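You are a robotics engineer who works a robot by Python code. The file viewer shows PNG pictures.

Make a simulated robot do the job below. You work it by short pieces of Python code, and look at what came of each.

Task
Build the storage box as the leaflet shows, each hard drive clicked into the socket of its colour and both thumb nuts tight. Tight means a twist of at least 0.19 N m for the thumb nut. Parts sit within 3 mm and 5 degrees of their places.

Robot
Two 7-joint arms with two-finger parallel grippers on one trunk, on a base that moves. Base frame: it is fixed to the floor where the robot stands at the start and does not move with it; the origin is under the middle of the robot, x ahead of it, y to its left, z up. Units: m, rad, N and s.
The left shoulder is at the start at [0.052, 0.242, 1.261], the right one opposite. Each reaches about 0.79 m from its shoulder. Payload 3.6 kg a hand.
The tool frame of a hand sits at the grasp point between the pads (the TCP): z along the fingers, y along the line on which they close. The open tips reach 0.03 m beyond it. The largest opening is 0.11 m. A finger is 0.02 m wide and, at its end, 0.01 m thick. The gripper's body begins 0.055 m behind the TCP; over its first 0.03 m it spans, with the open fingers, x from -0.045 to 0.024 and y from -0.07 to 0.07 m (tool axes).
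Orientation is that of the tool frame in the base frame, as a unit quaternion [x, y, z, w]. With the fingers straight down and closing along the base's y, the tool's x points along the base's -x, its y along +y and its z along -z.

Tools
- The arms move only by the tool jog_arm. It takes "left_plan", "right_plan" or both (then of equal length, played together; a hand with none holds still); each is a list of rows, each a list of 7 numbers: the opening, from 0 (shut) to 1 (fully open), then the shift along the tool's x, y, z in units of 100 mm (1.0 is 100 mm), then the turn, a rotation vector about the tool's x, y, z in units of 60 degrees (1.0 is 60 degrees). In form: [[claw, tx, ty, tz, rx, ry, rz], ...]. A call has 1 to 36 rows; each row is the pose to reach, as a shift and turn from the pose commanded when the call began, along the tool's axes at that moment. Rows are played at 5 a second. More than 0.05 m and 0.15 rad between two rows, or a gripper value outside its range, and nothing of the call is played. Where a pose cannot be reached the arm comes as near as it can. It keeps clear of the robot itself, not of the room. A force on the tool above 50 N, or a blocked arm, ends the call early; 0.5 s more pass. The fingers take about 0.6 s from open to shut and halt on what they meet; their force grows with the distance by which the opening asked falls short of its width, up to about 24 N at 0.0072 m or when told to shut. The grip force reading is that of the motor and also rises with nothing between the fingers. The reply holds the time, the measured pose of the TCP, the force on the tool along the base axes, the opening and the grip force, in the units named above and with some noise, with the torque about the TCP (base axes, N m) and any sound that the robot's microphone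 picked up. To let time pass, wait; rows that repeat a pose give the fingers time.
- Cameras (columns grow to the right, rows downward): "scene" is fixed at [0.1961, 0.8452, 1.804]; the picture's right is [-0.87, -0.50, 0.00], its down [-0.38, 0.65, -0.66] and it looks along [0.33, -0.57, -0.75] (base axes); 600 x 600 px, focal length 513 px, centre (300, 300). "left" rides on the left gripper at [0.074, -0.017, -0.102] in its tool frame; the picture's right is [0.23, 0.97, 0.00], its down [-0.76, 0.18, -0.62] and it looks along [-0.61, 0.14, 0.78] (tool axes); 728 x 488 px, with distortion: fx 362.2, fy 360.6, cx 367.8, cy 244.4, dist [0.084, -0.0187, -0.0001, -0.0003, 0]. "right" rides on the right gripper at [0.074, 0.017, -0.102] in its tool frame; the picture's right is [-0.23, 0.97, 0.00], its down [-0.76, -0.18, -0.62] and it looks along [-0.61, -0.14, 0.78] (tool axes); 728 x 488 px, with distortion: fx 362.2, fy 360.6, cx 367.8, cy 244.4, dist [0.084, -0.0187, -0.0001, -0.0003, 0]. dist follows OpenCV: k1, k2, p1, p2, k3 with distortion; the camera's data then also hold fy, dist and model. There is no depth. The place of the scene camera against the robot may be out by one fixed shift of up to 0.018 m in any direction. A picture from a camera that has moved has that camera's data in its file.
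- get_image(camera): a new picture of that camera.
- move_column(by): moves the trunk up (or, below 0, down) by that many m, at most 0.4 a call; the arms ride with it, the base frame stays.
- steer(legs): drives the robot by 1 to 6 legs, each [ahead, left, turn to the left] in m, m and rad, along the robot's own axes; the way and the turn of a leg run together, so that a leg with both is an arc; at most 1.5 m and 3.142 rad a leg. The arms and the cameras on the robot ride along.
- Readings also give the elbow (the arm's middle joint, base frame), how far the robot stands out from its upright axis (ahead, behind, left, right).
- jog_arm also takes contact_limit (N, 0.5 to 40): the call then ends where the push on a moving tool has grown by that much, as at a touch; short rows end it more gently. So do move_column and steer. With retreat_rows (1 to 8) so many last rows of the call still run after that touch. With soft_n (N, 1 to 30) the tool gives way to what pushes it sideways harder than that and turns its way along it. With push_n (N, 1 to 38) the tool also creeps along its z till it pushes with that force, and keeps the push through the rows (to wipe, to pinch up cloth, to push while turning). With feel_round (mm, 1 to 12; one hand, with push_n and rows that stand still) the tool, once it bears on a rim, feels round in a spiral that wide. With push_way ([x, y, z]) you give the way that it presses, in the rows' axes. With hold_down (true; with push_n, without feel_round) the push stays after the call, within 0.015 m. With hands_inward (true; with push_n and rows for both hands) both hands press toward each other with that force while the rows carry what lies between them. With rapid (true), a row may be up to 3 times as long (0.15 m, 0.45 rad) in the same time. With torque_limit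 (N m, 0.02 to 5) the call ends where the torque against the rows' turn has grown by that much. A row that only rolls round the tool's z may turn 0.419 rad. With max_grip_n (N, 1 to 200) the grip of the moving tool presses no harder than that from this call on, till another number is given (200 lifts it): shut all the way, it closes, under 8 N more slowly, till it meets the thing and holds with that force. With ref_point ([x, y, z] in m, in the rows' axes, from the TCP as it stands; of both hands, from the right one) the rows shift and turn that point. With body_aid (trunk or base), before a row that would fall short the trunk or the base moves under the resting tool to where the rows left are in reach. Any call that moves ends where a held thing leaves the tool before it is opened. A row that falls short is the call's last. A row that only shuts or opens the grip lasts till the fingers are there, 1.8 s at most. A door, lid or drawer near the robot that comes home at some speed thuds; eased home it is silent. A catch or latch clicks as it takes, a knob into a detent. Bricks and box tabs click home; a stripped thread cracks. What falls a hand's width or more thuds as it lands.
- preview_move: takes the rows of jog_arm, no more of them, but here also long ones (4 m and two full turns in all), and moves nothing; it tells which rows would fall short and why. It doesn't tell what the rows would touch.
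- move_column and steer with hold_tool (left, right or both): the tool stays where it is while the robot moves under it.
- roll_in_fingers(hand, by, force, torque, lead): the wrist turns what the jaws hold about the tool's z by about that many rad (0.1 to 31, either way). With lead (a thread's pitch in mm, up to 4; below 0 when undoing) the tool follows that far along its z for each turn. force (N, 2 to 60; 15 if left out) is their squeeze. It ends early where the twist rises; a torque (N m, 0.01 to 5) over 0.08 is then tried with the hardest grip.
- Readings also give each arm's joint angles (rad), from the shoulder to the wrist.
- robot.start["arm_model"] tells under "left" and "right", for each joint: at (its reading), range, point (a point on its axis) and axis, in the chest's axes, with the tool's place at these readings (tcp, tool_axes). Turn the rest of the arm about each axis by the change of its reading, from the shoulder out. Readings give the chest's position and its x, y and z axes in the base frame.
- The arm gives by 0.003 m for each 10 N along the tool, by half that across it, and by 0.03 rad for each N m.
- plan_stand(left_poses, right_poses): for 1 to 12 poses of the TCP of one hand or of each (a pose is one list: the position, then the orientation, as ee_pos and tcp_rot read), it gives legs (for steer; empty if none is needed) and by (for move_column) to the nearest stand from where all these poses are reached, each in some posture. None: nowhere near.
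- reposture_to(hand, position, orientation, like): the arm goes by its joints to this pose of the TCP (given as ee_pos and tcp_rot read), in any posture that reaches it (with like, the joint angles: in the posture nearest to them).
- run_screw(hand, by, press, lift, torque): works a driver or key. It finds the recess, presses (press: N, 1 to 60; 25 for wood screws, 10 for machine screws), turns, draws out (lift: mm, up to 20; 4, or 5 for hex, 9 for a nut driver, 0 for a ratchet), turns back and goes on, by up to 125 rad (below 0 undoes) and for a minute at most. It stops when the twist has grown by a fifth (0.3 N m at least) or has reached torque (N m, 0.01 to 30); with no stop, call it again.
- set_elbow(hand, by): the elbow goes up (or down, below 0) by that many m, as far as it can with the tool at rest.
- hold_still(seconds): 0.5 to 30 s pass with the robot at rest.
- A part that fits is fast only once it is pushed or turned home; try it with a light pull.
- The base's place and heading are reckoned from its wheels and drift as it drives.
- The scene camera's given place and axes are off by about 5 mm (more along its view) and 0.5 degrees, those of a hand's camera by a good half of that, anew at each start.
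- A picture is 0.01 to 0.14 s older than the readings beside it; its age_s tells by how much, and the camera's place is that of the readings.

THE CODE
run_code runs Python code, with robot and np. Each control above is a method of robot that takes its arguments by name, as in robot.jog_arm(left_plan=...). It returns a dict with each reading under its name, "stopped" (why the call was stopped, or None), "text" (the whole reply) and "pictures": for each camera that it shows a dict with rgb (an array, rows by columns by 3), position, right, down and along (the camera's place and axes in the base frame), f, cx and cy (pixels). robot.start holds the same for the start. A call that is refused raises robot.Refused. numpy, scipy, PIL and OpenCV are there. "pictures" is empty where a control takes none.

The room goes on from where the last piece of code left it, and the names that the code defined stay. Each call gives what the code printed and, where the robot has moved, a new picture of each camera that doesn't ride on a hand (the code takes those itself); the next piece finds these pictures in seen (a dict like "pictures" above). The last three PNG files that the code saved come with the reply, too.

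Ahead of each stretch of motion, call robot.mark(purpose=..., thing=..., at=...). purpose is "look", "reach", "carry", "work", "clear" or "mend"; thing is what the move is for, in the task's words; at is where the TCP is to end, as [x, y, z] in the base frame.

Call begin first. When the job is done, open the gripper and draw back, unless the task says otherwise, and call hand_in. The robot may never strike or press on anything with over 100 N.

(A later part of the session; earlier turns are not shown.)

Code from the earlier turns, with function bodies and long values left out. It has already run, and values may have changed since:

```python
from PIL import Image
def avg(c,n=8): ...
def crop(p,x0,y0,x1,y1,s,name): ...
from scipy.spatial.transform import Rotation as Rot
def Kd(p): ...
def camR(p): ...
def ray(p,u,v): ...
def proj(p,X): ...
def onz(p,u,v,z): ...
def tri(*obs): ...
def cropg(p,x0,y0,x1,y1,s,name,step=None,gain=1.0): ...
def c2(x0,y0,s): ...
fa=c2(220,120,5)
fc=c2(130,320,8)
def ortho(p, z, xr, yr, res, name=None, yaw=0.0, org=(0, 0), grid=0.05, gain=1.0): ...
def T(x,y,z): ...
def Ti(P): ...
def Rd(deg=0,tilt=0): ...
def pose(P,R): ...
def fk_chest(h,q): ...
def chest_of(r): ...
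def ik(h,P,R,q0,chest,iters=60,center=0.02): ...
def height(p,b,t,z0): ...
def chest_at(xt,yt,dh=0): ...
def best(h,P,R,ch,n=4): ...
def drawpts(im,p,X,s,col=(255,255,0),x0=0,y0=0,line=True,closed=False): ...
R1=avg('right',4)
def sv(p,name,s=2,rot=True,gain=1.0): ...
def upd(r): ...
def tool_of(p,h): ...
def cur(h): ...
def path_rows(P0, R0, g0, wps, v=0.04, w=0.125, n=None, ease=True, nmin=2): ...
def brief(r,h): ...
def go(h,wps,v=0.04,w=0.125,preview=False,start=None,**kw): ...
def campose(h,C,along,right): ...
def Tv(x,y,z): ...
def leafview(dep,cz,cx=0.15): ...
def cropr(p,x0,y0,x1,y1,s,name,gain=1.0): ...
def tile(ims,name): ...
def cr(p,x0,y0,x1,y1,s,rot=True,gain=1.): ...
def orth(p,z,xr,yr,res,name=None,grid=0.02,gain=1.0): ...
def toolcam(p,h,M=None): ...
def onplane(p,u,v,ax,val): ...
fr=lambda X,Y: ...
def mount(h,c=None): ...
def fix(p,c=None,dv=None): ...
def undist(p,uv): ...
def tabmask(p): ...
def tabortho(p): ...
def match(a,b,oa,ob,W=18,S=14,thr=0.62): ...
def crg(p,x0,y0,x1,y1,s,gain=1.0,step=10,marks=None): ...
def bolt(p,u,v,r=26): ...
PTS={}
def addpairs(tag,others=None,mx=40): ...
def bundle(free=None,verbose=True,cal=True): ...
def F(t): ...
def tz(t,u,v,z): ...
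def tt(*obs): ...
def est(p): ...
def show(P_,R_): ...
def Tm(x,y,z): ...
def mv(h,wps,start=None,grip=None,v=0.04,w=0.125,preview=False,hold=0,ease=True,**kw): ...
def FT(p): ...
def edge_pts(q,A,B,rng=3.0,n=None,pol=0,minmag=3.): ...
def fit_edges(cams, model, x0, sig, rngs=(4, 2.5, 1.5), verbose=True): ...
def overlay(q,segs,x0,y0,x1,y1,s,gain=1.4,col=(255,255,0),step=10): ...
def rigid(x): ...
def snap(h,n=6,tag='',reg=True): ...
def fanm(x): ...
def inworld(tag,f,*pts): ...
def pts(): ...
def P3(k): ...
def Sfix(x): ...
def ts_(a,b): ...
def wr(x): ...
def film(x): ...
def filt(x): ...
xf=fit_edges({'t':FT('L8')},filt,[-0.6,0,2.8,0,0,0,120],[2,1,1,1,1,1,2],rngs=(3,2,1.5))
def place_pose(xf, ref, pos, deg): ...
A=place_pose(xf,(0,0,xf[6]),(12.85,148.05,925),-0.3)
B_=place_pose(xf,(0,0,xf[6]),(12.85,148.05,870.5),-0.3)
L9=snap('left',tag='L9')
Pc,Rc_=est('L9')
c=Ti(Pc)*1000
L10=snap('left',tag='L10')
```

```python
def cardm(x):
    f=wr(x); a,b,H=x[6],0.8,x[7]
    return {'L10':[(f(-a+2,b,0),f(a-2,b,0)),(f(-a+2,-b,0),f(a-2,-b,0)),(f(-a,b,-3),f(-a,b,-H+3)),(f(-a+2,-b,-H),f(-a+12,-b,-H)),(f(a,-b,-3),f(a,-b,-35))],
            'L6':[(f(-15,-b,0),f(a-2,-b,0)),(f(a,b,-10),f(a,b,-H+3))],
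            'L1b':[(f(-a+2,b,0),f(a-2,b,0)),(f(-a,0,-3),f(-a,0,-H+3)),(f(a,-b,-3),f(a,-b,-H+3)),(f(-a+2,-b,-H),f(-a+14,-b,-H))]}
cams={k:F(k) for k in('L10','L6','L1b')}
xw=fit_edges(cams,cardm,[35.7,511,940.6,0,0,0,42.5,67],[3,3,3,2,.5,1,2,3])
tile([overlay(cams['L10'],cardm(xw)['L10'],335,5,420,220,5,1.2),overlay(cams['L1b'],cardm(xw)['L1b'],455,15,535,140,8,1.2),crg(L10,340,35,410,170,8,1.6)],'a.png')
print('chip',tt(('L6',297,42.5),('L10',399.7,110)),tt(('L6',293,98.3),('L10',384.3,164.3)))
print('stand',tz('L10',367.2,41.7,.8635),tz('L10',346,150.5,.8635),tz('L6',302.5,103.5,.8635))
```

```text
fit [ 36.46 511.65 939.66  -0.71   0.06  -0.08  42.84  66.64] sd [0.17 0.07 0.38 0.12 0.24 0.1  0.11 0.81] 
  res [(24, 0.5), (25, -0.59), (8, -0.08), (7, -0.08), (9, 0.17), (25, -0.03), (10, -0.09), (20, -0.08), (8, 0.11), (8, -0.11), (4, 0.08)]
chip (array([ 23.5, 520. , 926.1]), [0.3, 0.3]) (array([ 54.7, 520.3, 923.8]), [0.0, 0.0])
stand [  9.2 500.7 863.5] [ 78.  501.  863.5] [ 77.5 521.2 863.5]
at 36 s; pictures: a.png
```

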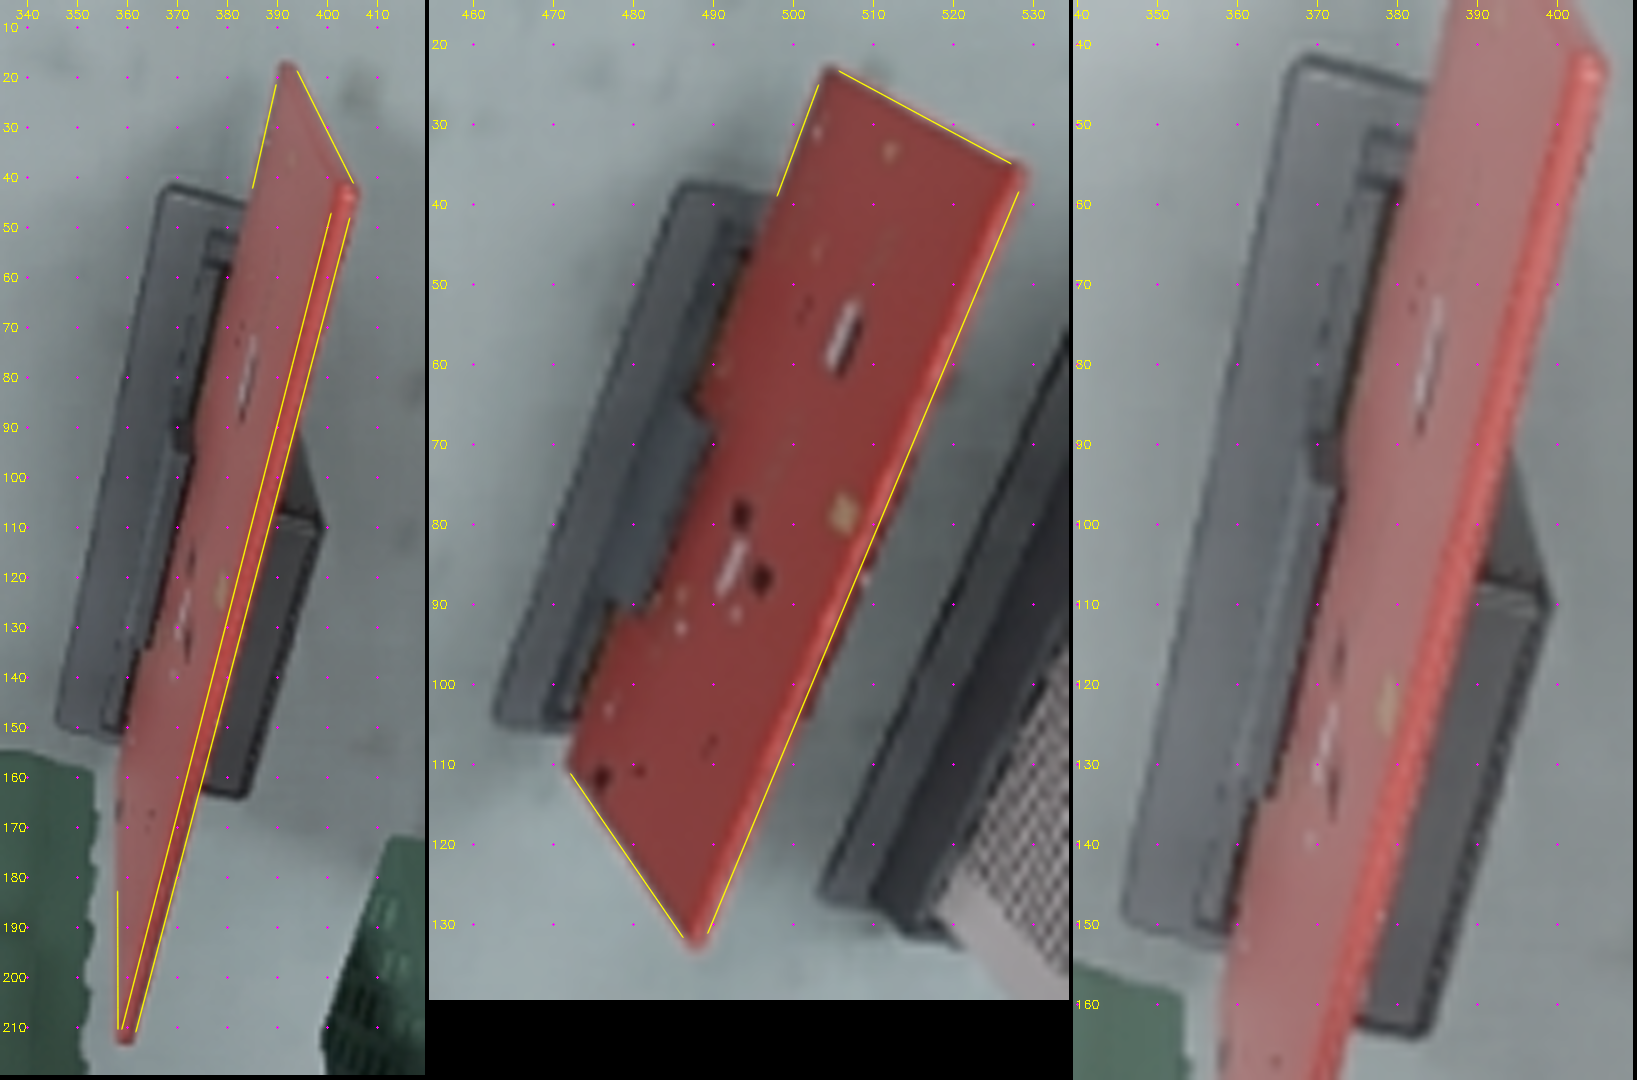

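```python
r=mv('left',[(Tm(42.5,511.5,985),Rd(-0.2),0.17),(Tm(42.5,511.5,957.3),Rd(-0.2),0.12)],start=est('L10'),grip=0.0,v=0.025)
L11=snap('left',tag='L11'); print(addpairs('L11')); bundle(free=['L11'],cal=False); print(show(*est('L11')))
def cardt(x):
    f=rigid(x); a,b,H=42.8,1.0,x[6]
    return {'t':[(f(a-2,b,0),f(8,b,0)),(f(a-2,-b,0),f(8,-b,0)),(f(a,b,3),f(a,b,H-3)),(f(a-2,-b,H),f(a-12,-b,H)),(f(a,-b+.4,H),f(a,b-.4,H))]}
xf=fit_edges({'t':FT('L11')},cardt,[6,0,17.6,0,0,0,66.6],[.5,1,.5,1,.3,.5,1],rngs=(3,2,1.5))
tile([overlay(FT('L11'),cardt(xf)['t'],330,0,450,240,5)],'a.png')
```

```text
t=37.7 left T=[ 43.5655 510.5671 957.4   ] ypr=[-0.5  0.1 -0.1] F=[0.4, 0.7, 0.2] M=[0.09, 0.02, -0.01] w=0.001 gf=23.9 q=[1.117, 1.56, -1.386, 1.724, 1.925, -1.443, 0.63] stopped=None
   >> left joints allow a turn about the tool's z of: [3.491, -2.269]
{'L1': 24, 'L1b': 28, 'L0': 3, 'L6': 25, 'L7': 20, 'L8': 4, 'L9': 6, 'L10': 28}
  L11 [ 0.45 -1.27 -0.1   0.03 -0.02 -0.11] sd [0.15 0.1  0.24 0.06 0.07 0.04]
{'dv': 0.99}
(array([ 44.02, 510.52, 958.03]), array([-0.57,  0.02, -0.06]))
fit [ 6.71 -0.2  17.64 -0.51  0.54 -0.15 67.26] sd [0.16 0.15 0.49 0.12 0.16 0.23 0.95] 
  res [(24, 0.09), (24, -0.06), (13, 0.24), (8, 0.08), (3, 0.12)]
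at 38 s; pictures: scene, a.png
```

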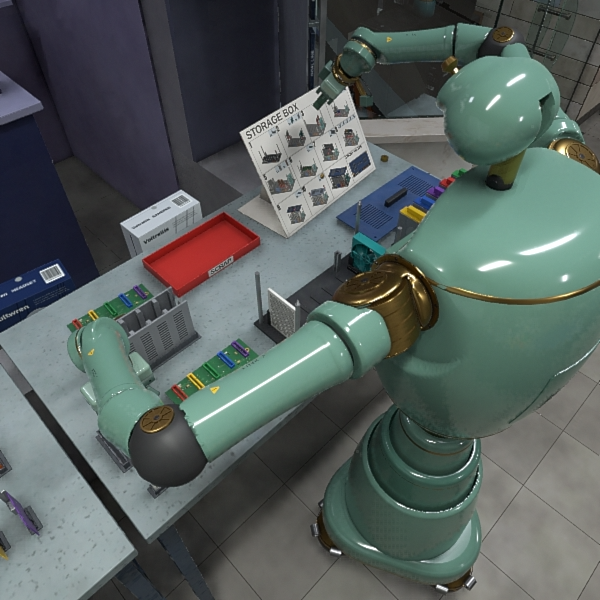

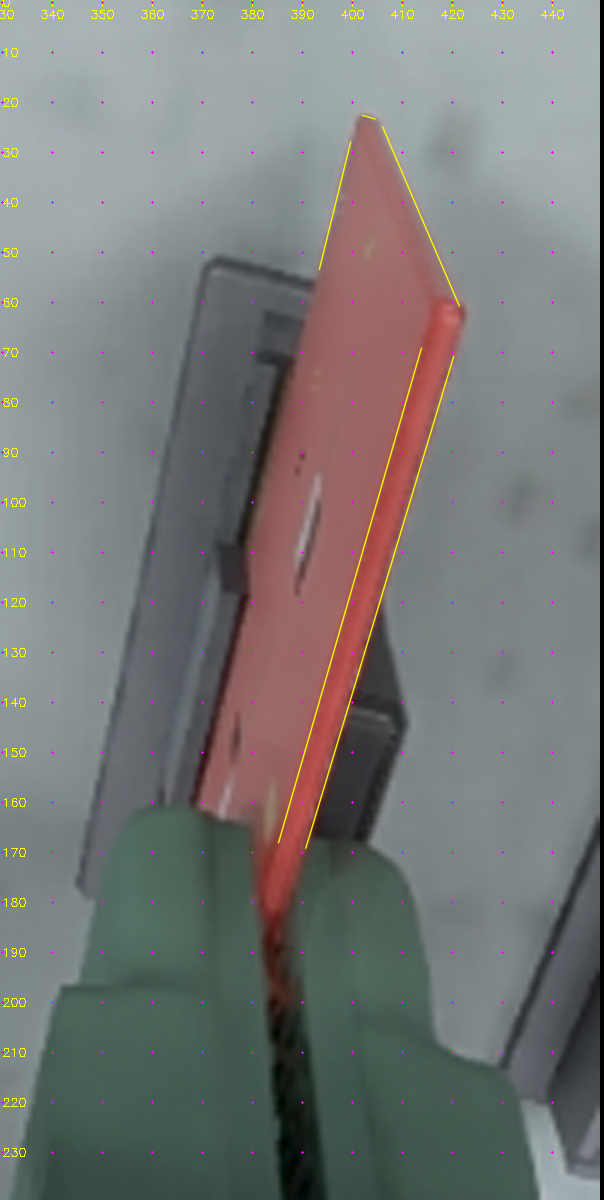

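```python
print(tt(('R1',250.3,143.3),('L2',77,239.2)),tt(('R1',276.7,193.5),('L2',145.8,263.2)),tt(('R1',248.8,145.7),('L2',72,243.3)))
tile([orth(F(k),0.880,(-0.025,0.06),(-0.13,-0.095),0.00009,None,grid=0.005,gain=2) for k in ('R1','L2','R0')],'a.png')
```

```text
(array([ -10.9, -111.1,  872.6]), [0.4, 0.4]) (array([  50.9, -110.6,  873.8]), [0.6, 0.6]) (array([ -11.3, -110.8,  879.7]), [0.4, 0.4])
at 38 s; pictures: a.png
```

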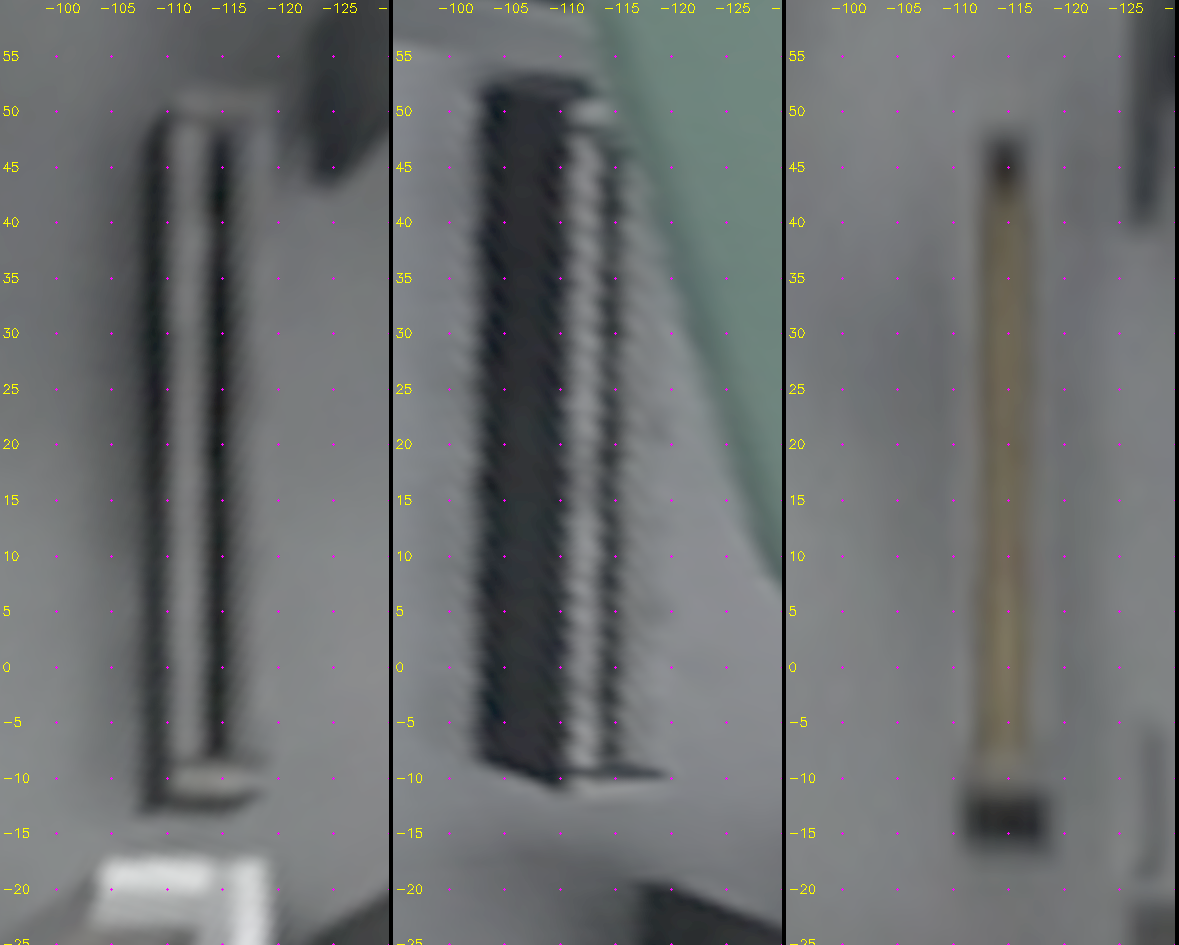

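```python
Pc,Rc_=est('L11'); c=Ti(Pc)*1000
robot.mark(purpose='carry',thing='red card',at=Tm(19.5,-114.7,966).tolist())
r=mv('left',[(Tm(c[0],c[1],972),Rc_,0),(Tm(c[0],c[1],1005),Rc_,0),(Tm(34,400,1085),Rd(-0.3),0),(Tm(20,150,1112),Rd(-0.3),0),(Tm(19.5,-75,1060),Rd(-0.3),0),(Tm(19.5,-112,1030),Rd(-0.3),0),(Tm(19.5,-113.2,990),Rd(-0.3),0)],start=(Pc,Rc_),v=0.044)
L12=snap('left',tag='L12'); print(addpairs('L12')); bundle(free=['L12'],cal=False); print(show(*est('L12')))
sv(L12,'a.png',2.5,rot=False,gain=1.5)
tile([crg(L12,355,10,435,170,7,1.8),crg(L12,430,10,580,170,7,1.5)],'b.png')
```

```text
t=42.3 left T=[  20.269  -112.3335  990.5   ] ypr=[-0.1 -0.2  0. ] F=[-0.4, -0.4, -0.7] M=[0.04, 0.0, 0.02] w=0.001 gf=23.8 q=[1.37, -0.038, -1.529, 1.609, 1.939, -2.002, 2.346] stopped=None
   >> left joints allow a turn about the tool's z of: [5.585, -0.698]
{'L1': 12, 'L1b': 12, 'R1': 14, 'L2': 11, 'L3': 3, 'L4': 38, 'L5': 5, 'L8': 14, 'L9': 14}
  L12 [ 0.11  0.54  0.45 -0.16  0.05  0.06] sd [0.23 0.19 0.25 0.04 0.06 0.04]
{('L3', 'L12'): 1.17, 'dv': 1.02}
(array([  20.44, -111.87,  990.9 ]), array([-0.08, -0.32, -0.09]))
at 42 s; pictures: scene, a.png, b.png
```

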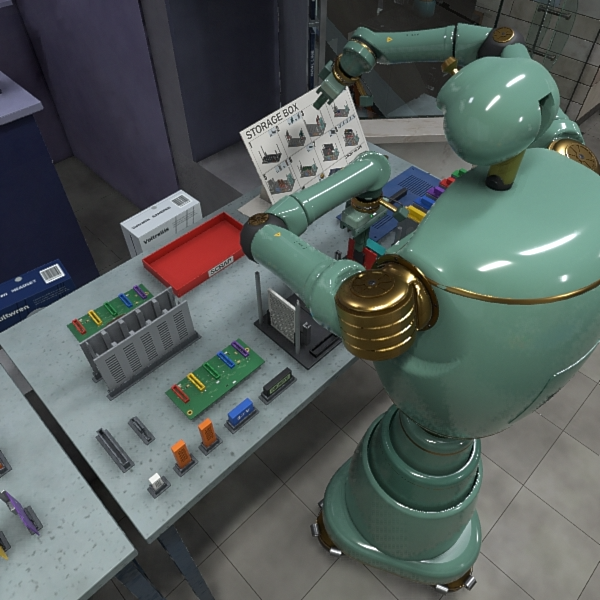

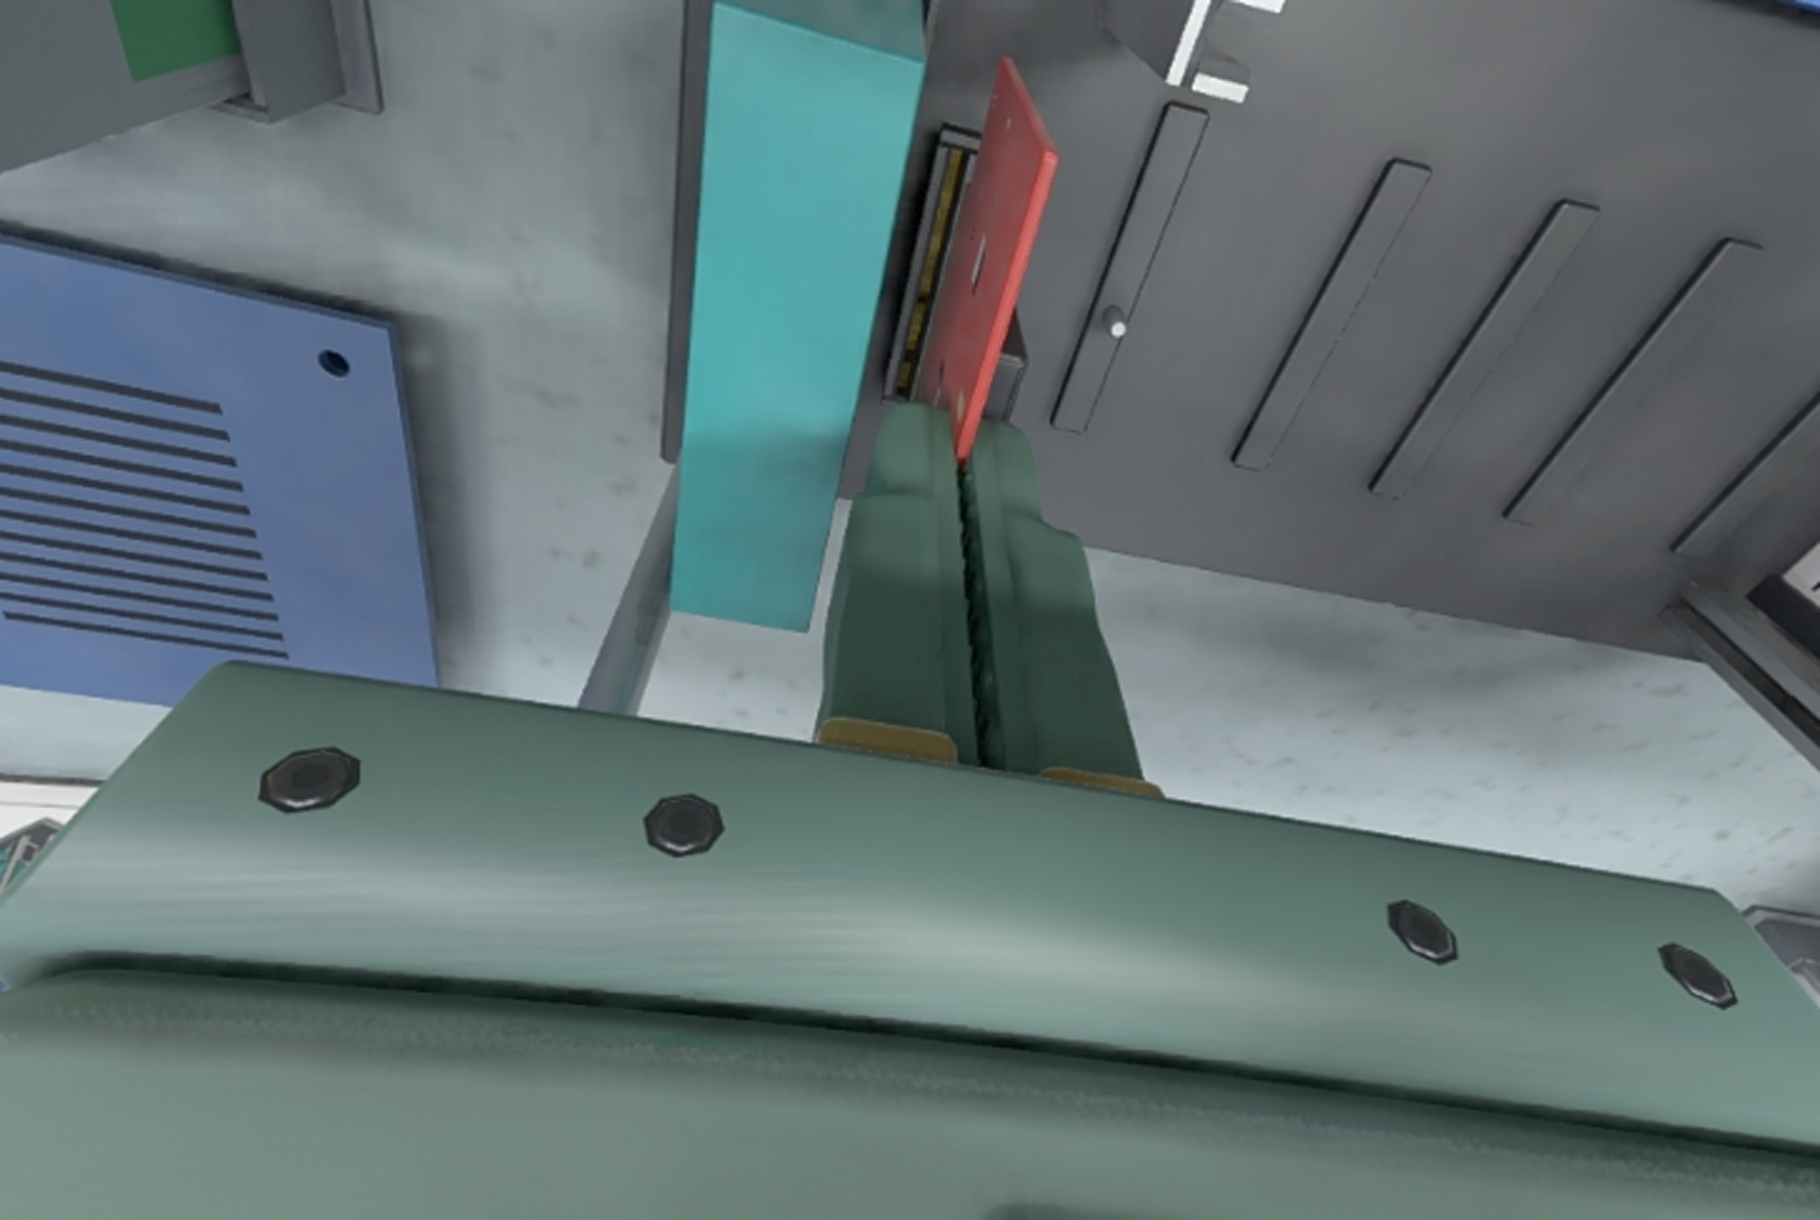

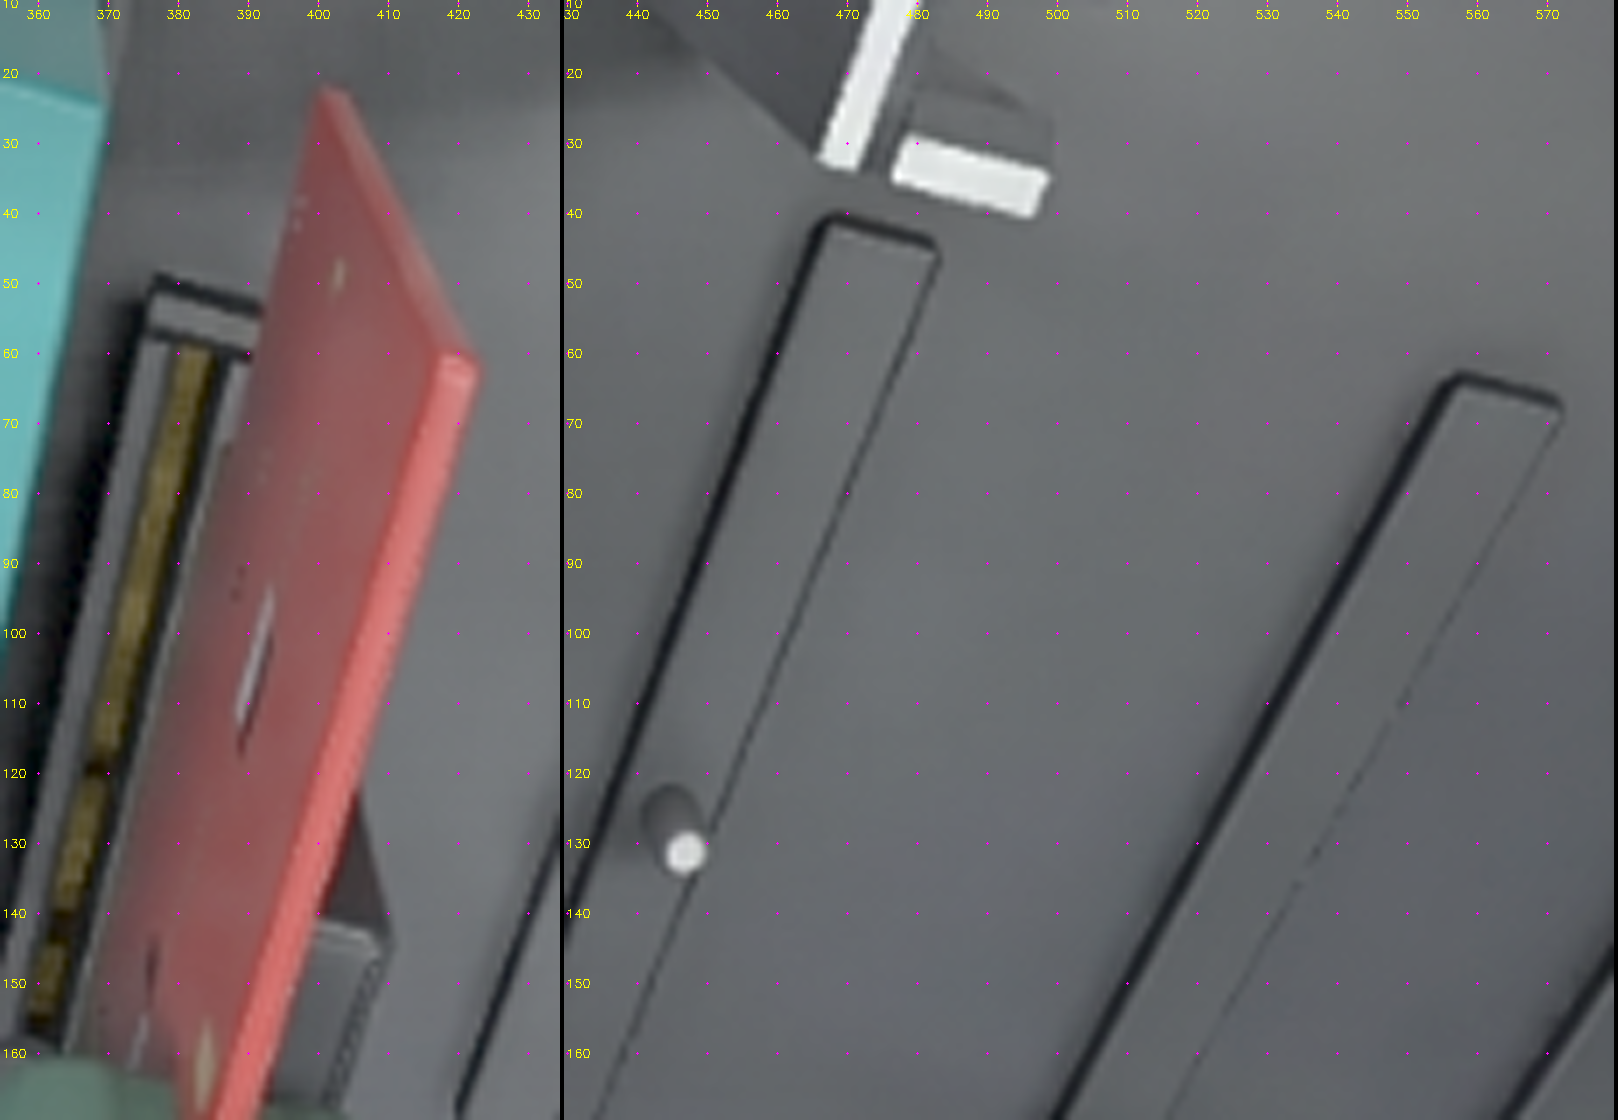

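```python
PTS['pinR']['L12']=(446.9,131.3); PTS['wFR2']['L12']=(465.6,32.7); PTS['wFR4']['L12']=(496.5,40.7); PTS['pinL']['L8']=(328.8,20.2); PTS['pinL']['L9']=(318.7,43.5)
bundle(); print(show(*est('L12')))
xf=fit_edges({'t':FT('L12')},cardt,xf,[.5,1,.5,1,.5,.5,1],rngs=(2,1.5,1.5))
print(inworld('L12',rigid(xf),(42.8,0,xf[6]),(-42.8,0,xf[6]),(0,0,xf[6]+9),(0,0,0)))
tile([orth(F('L12'),0.880,(-0.025,0.06),(-0.13,-0.10),0.00008,None,grid=0.005,gain=2),crg(L12,372,55,402,100,22,1.5,5)],'a.png')
print(tz('L12',347,150,.9635),tz('L12',369.5,25,.9635),tz('L12',323.5,252.5,.9635))
```

```text
left [-3.12 -4.71  1.55 -0.47 -0.05 -0.08] sd [0.32 0.14 0.61 0.03 0.05 0.04]
right [ 1.16 -1.18 -1.16 -0.16 -0.22  0.06] sd [0.35 0.15 0.62 0.05 0.07 0.06]
zt 0.8603 sd 0.0007 g [  9.74  30.     0.99  23.08 -64.38  46.01  25.25]
  L7 [ 0.35  0.36 -0.34  0.06 -0.01 -0.03] sd [0.34 0.34 0.38 0.06 0.07 0.05]
  L8 [-0.8  -1.05  0.12  0.05 -0.04 -0.03] sd [0.26 0.26 0.25 0.03 0.05 0.03]
  L9 [-0.59 -0.57  0.31 -0.01  0.02  0.02] sd [0.25 0.25 0.25 0.03 0.06 0.03]
  L10 [ 0.14  0.23  0.48 -0.02 -0.01 -0.08] sd [0.31 0.31 0.33 0.06 0.07 0.04]
  L11 [ 0.37 -1.04 -0.12  0.03 -0.01 -0.11] sd [0.3  0.29 0.32 0.06 0.07 0.04]
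  L12 [ 0.11 -0.04  0.11 -0.06  0.02  0.12] sd [0.31 0.34 0.31 0.04 0.06 0.04]
{('L2', 'L4'): 1.12, ('L3', 'L4'): 1.14, 'dv': 0.74, 'grip': 0.39}
(array([  20.59, -112.43,  990.56]), array([-0.03, -0.32,  0.02]))
fit [ 6.79  0.02 17.72  0.01  0.56 -0.15 67.36] sd [0.17 0.15 0.49 0.13 0.18 0.26 0.98] 
  res [(25, -0.23), (25, 0.37), (13, 0.1), (8, 0.03), (3, 0.06)]
[[ -29.19 -112.48  905.62]
 [  56.41 -112.3   905.25]
 [  13.57 -112.39  896.44]
 [  13.9  -112.4   972.8 ]]
[   6.7 -127.7  963.5] [ -33.1 -128.6  963.5] [  58.1 -128.5  963.5]
at 42 s; pictures: a.png
```

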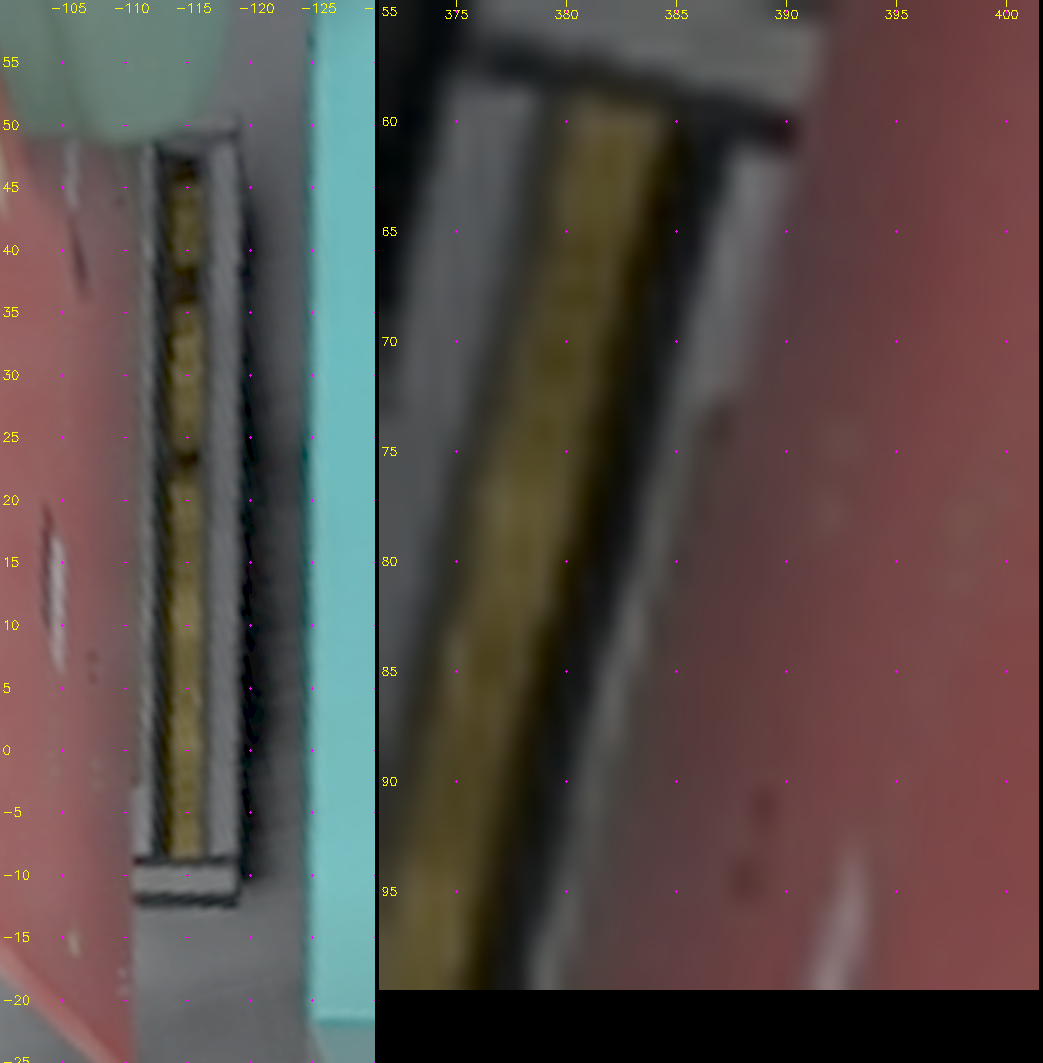

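```python
print('tab corner',tz('L12',386.5,72.5,.8964))
xf[5]=0
A=place_pose(xf,(0,0,xf[6]+9),(12.95,-114.65,885),-0.2); B_=place_pose(xf,(0,0,xf[6]+9),(12.95,-114.65,871),-0.2)
print(show(*A),show(*B_))
r=mv('left',[(*A,0),(*B_,0)],start=est('L12'),v=0.004,contact_limit=6)
L13=snap('left',tag='L13'); print(addpairs('L13')); bundle(free=['L13'],cal=False); print(show(*est('L13')))
sv(L13,'a.png',2,rot=False,gain=1.5)
xf=fit_edges({'t':FT('L13')},cardt,xf,[.5,1,.5,1,.5,.5,1],rngs=(2,1.5,1.5))
print(inworld('L13',rigid(xf),(42.8,0,xf[6]),(-42.8,0,xf[6]),(0,0,xf[6]+9),(0,0,0)))
```

```text
tab corner [  -6.7 -113.   896.4]
(array([  19.57, -114.7 ,  979.15]), array([-0.2 , -0.56,  0.01])) (array([  19.57, -114.7 ,  965.15]), array([-0.2 , -0.56,  0.01]))
t=44.3 left T=[  19.4572 -115.5446  970.7   ] ypr=[-0.1 -0.1  0.1] F=[-1.7, 1.7, -4.2] M=[0.09, -0.01, 0.0] w=0.001 gf=23.8 q=[1.304, -0.051, -1.531, 1.573, 1.873, -1.995, 2.314] stopped=stopped in row 8 (left hand): the force on the tool changed by as much as was asked; the commanded pose now lies on the row's line, as far along as the tool got
   >> left joints allow a turn about the tool's z of: [5.585, -0.698] | stopped in row 8 (left hand): the force on the tool changed by as much as was asked; the commanded pose now lies on the row's line, as far along as the tool got
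{'L1': 5, 'L1b': 5, 'R1': 5, 'L2': 4, 'L4': 20, 'L8': 6, 'L9': 6, 'L12': 23}
  L13 [ 0.08  0.47 -0.4  -0.08  0.04 -0.02] sd [0.21 0.21 0.24 0.04 0.07 0.04]
{'dv': 0.58}
(array([  19.92, -115.03,  970.23]), array([-0.09, -0.12,  0.09]))
fit [ 6.76 -0.06 17.8  -0.37  0.41  0.06 67.28] sd [0.17 0.15 0.49 0.13 0.18 0.26 0.98] 
  res [(25, -0.32), (25, 0.23), (13, 0.02), (7, -0.03), (3, -0.0)]
[[ -29.94 -114.41  885.35]
 [  55.66 -114.63  884.92]
 [  12.82 -114.45  876.14]
 [  13.2  -115.05  952.41]]
at 44 s; pictures: scene, a.png
```

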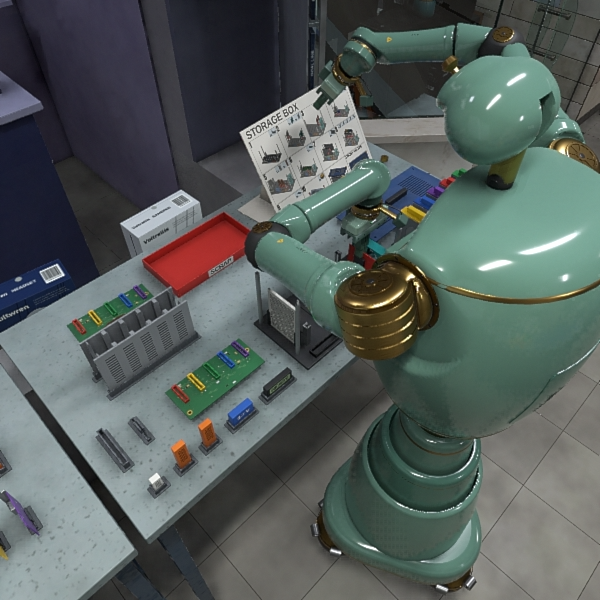

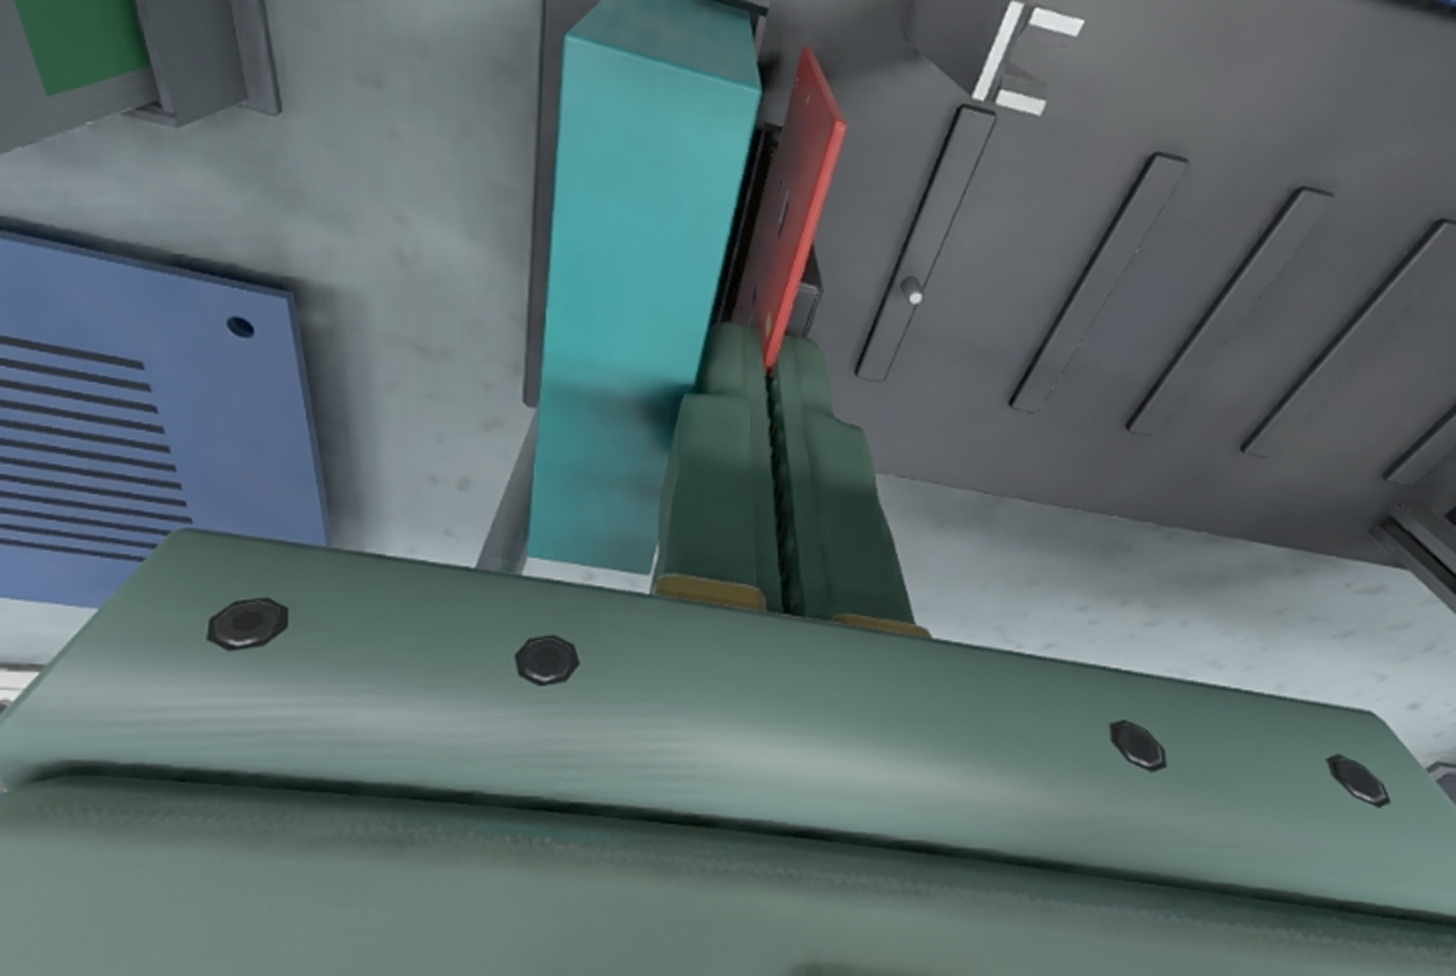

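```python
Pc,Rc_=est('L13')
robot.mark(purpose='work',thing='red card',at=(Pc-[0,0,0.0045]).tolist())
r=mv('left',[(Pc-[0,0,0.013]+Tv(0,0.0003,0),Rc_,0)],start=(Pc,Rc_),v=0.002,contact_limit=26)
L14=snap('left',tag='L14'); print(addpairs('L14')); bundle(free=['L14'],cal=False); print(show(*est('L14')))
sv(L14,'a.png',2,rot=False,gain=1.5)
xf=fit_edges({'t':FT('L14')},cardt,xf,[.5,1,1.5,1,.5,.5,.1],rngs=(2,1.5,1.5))
print(inworld('L14',rigid(xf),(42.8,0,xf[6]),(-42.8,0,xf[6]),(0,0,xf[6]+9),(0,0,0)))
```

```text
t=46.2 left T=[  19.3241 -116.6134  965.8   ] ypr=[-0.1 -0.2  0. ] F=[1.2, 1.6, 18.6] M=[0.19, 0.1, 0.0] w=0.0011 gf=24.1 q=[1.295, -0.051, -1.534, 1.566, 1.855, -1.984, 2.304] stopped=None
   >> left joints allow a turn about the tool's z of: [5.411, -0.698] | heard: snap
{'L1': 3, 'L1b': 3, 'L2': 3, 'L3': 3, 'L4': 10, 'L5': 3, 'L12': 11, 'L13': 11}
  L14 [ 0.12 -0.48 -0.51 -0.01  0.04 -0.1 ] sd [0.19 0.28 0.24 0.05 0.07 0.04]
{'dv': 0.69}
(array([  19.69, -115.56,  965.88]), array([-0.11, -0.27, -0.02]))
fit [ 6.7   0.   18.42 -0.94  0.47  0.05 67.28] sd [0.24 0.26 1.28 0.12 0.16 0.25 0.1 ] 
  res [(25, -0.27), (25, 0.26), (12, 0.07), (8, 0.06), (3, 0.01)]
[[ -29.96 -114.35  880.32]
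 [  55.64 -114.58  880.02]
 [  12.81 -114.32  871.17]
 [  13.08 -115.55  947.43]]
at 46 s; pictures: scene, a.png
```

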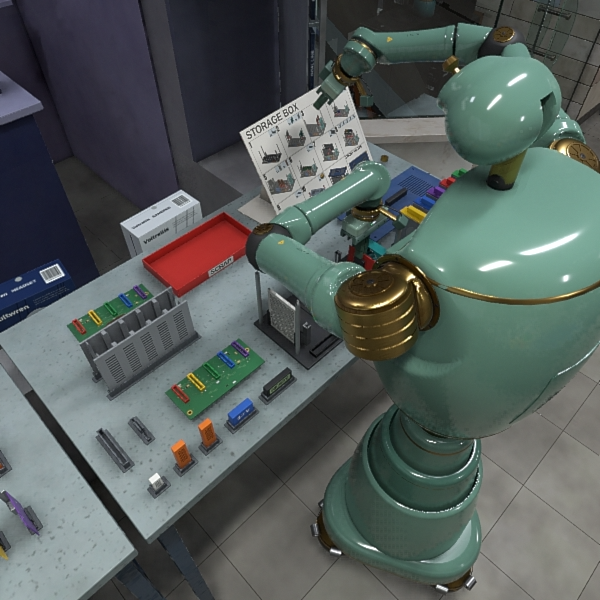

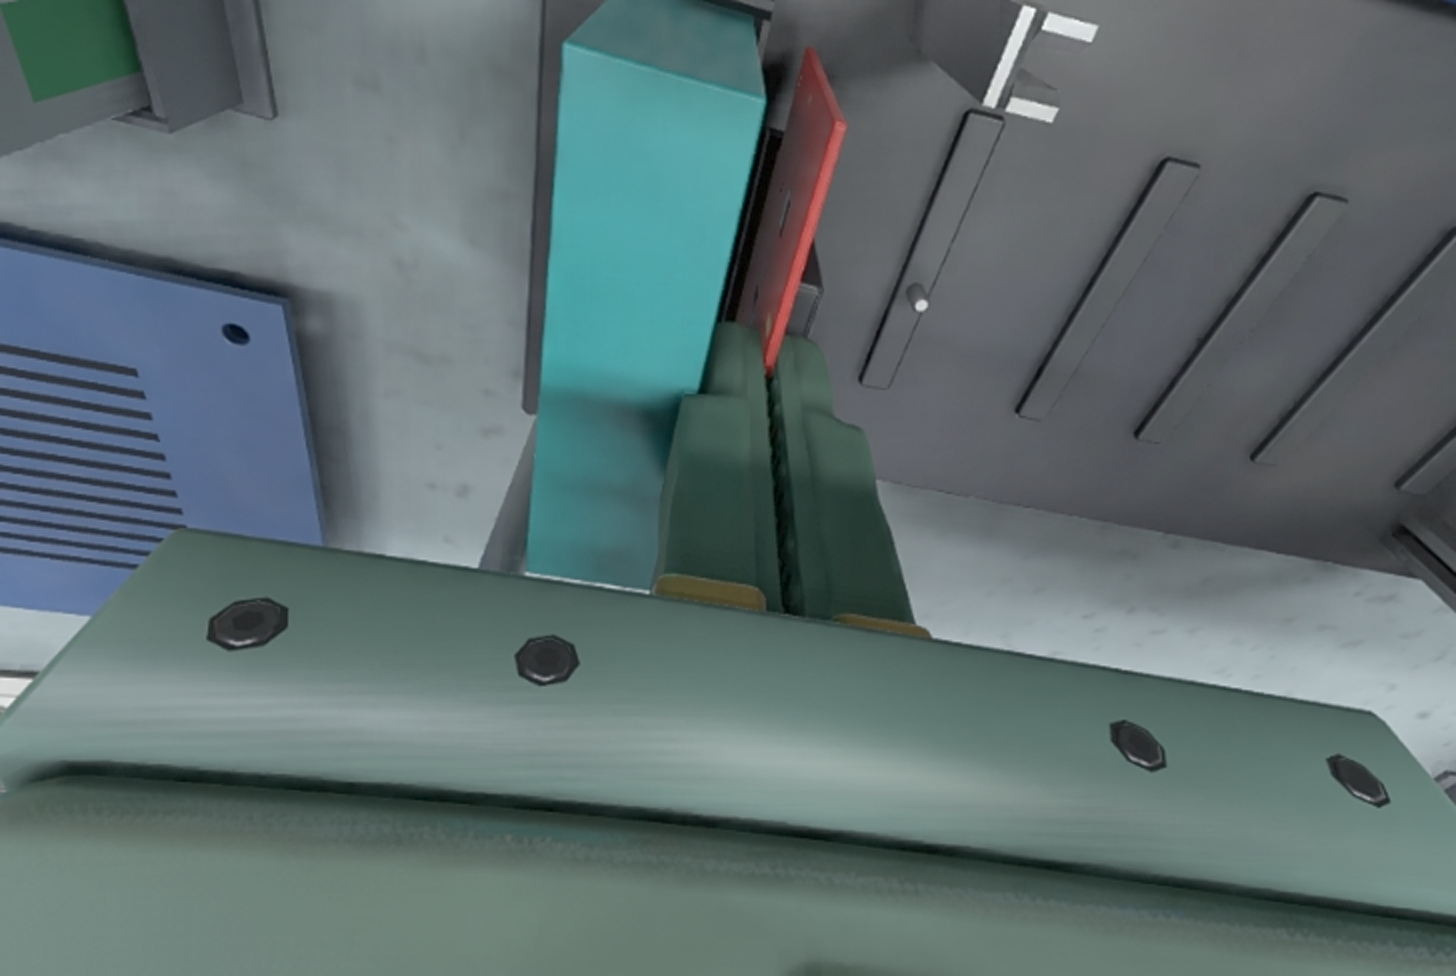

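```python
obj=[P3('holeL'),P3('holeR'),P3('postBL'),P3('fan1'),P3('fan2'),P3('cardFB')]
img=[fc(479,740),fc(935,239),(1287/5-.5,240+164/5-.5),(1125/5-.5,240+279/5-.5),(1232/5-.5,240+152/5-.5),(154.2,445)]
for nm,a,b in (('white',(1357,773),(196,1268)),('o2',(1224,803),(385,1003)),('o1',(1040,727),(600,833)),('bat',(772,518),(884,705)),('disp',(427,360),(1180,470))):
    print(nm,ts_(('L0',*fa(*a)),fc(*b)))
tile([crg(R1,170,0,420,105,7.5,1.3)],'a.png')
tile([orth(F(k),0.884,(-0.095,-0.05),(-0.15,0.16),0.00017,None,grid=0.01,gain=1.6).transpose(1,0,2) for k in ('R1','R0','L0')],'b.png')
im=np.array(Image.open('b.png')).transpose(1,0,2); Image.fromarray(np.ascontiguousarray(im)).save('b.png')
```

```text
white (array([-76.8, 550.3, 904.6]), [0.3, 0.3])
o2 (array([-76.6, 490.3, 946.2]), [0.3, 0.3])
o1 (array([-76.4, 430.8, 945.4]), [0.1, 0.1])
bat (array([-76.8, 350.6, 903.1]), [0.3, 0.3])
disp (array([-76.3, 250.9, 898.3]), [0.1, 0.1])
at 46 s; pictures: a.png, b.png
```

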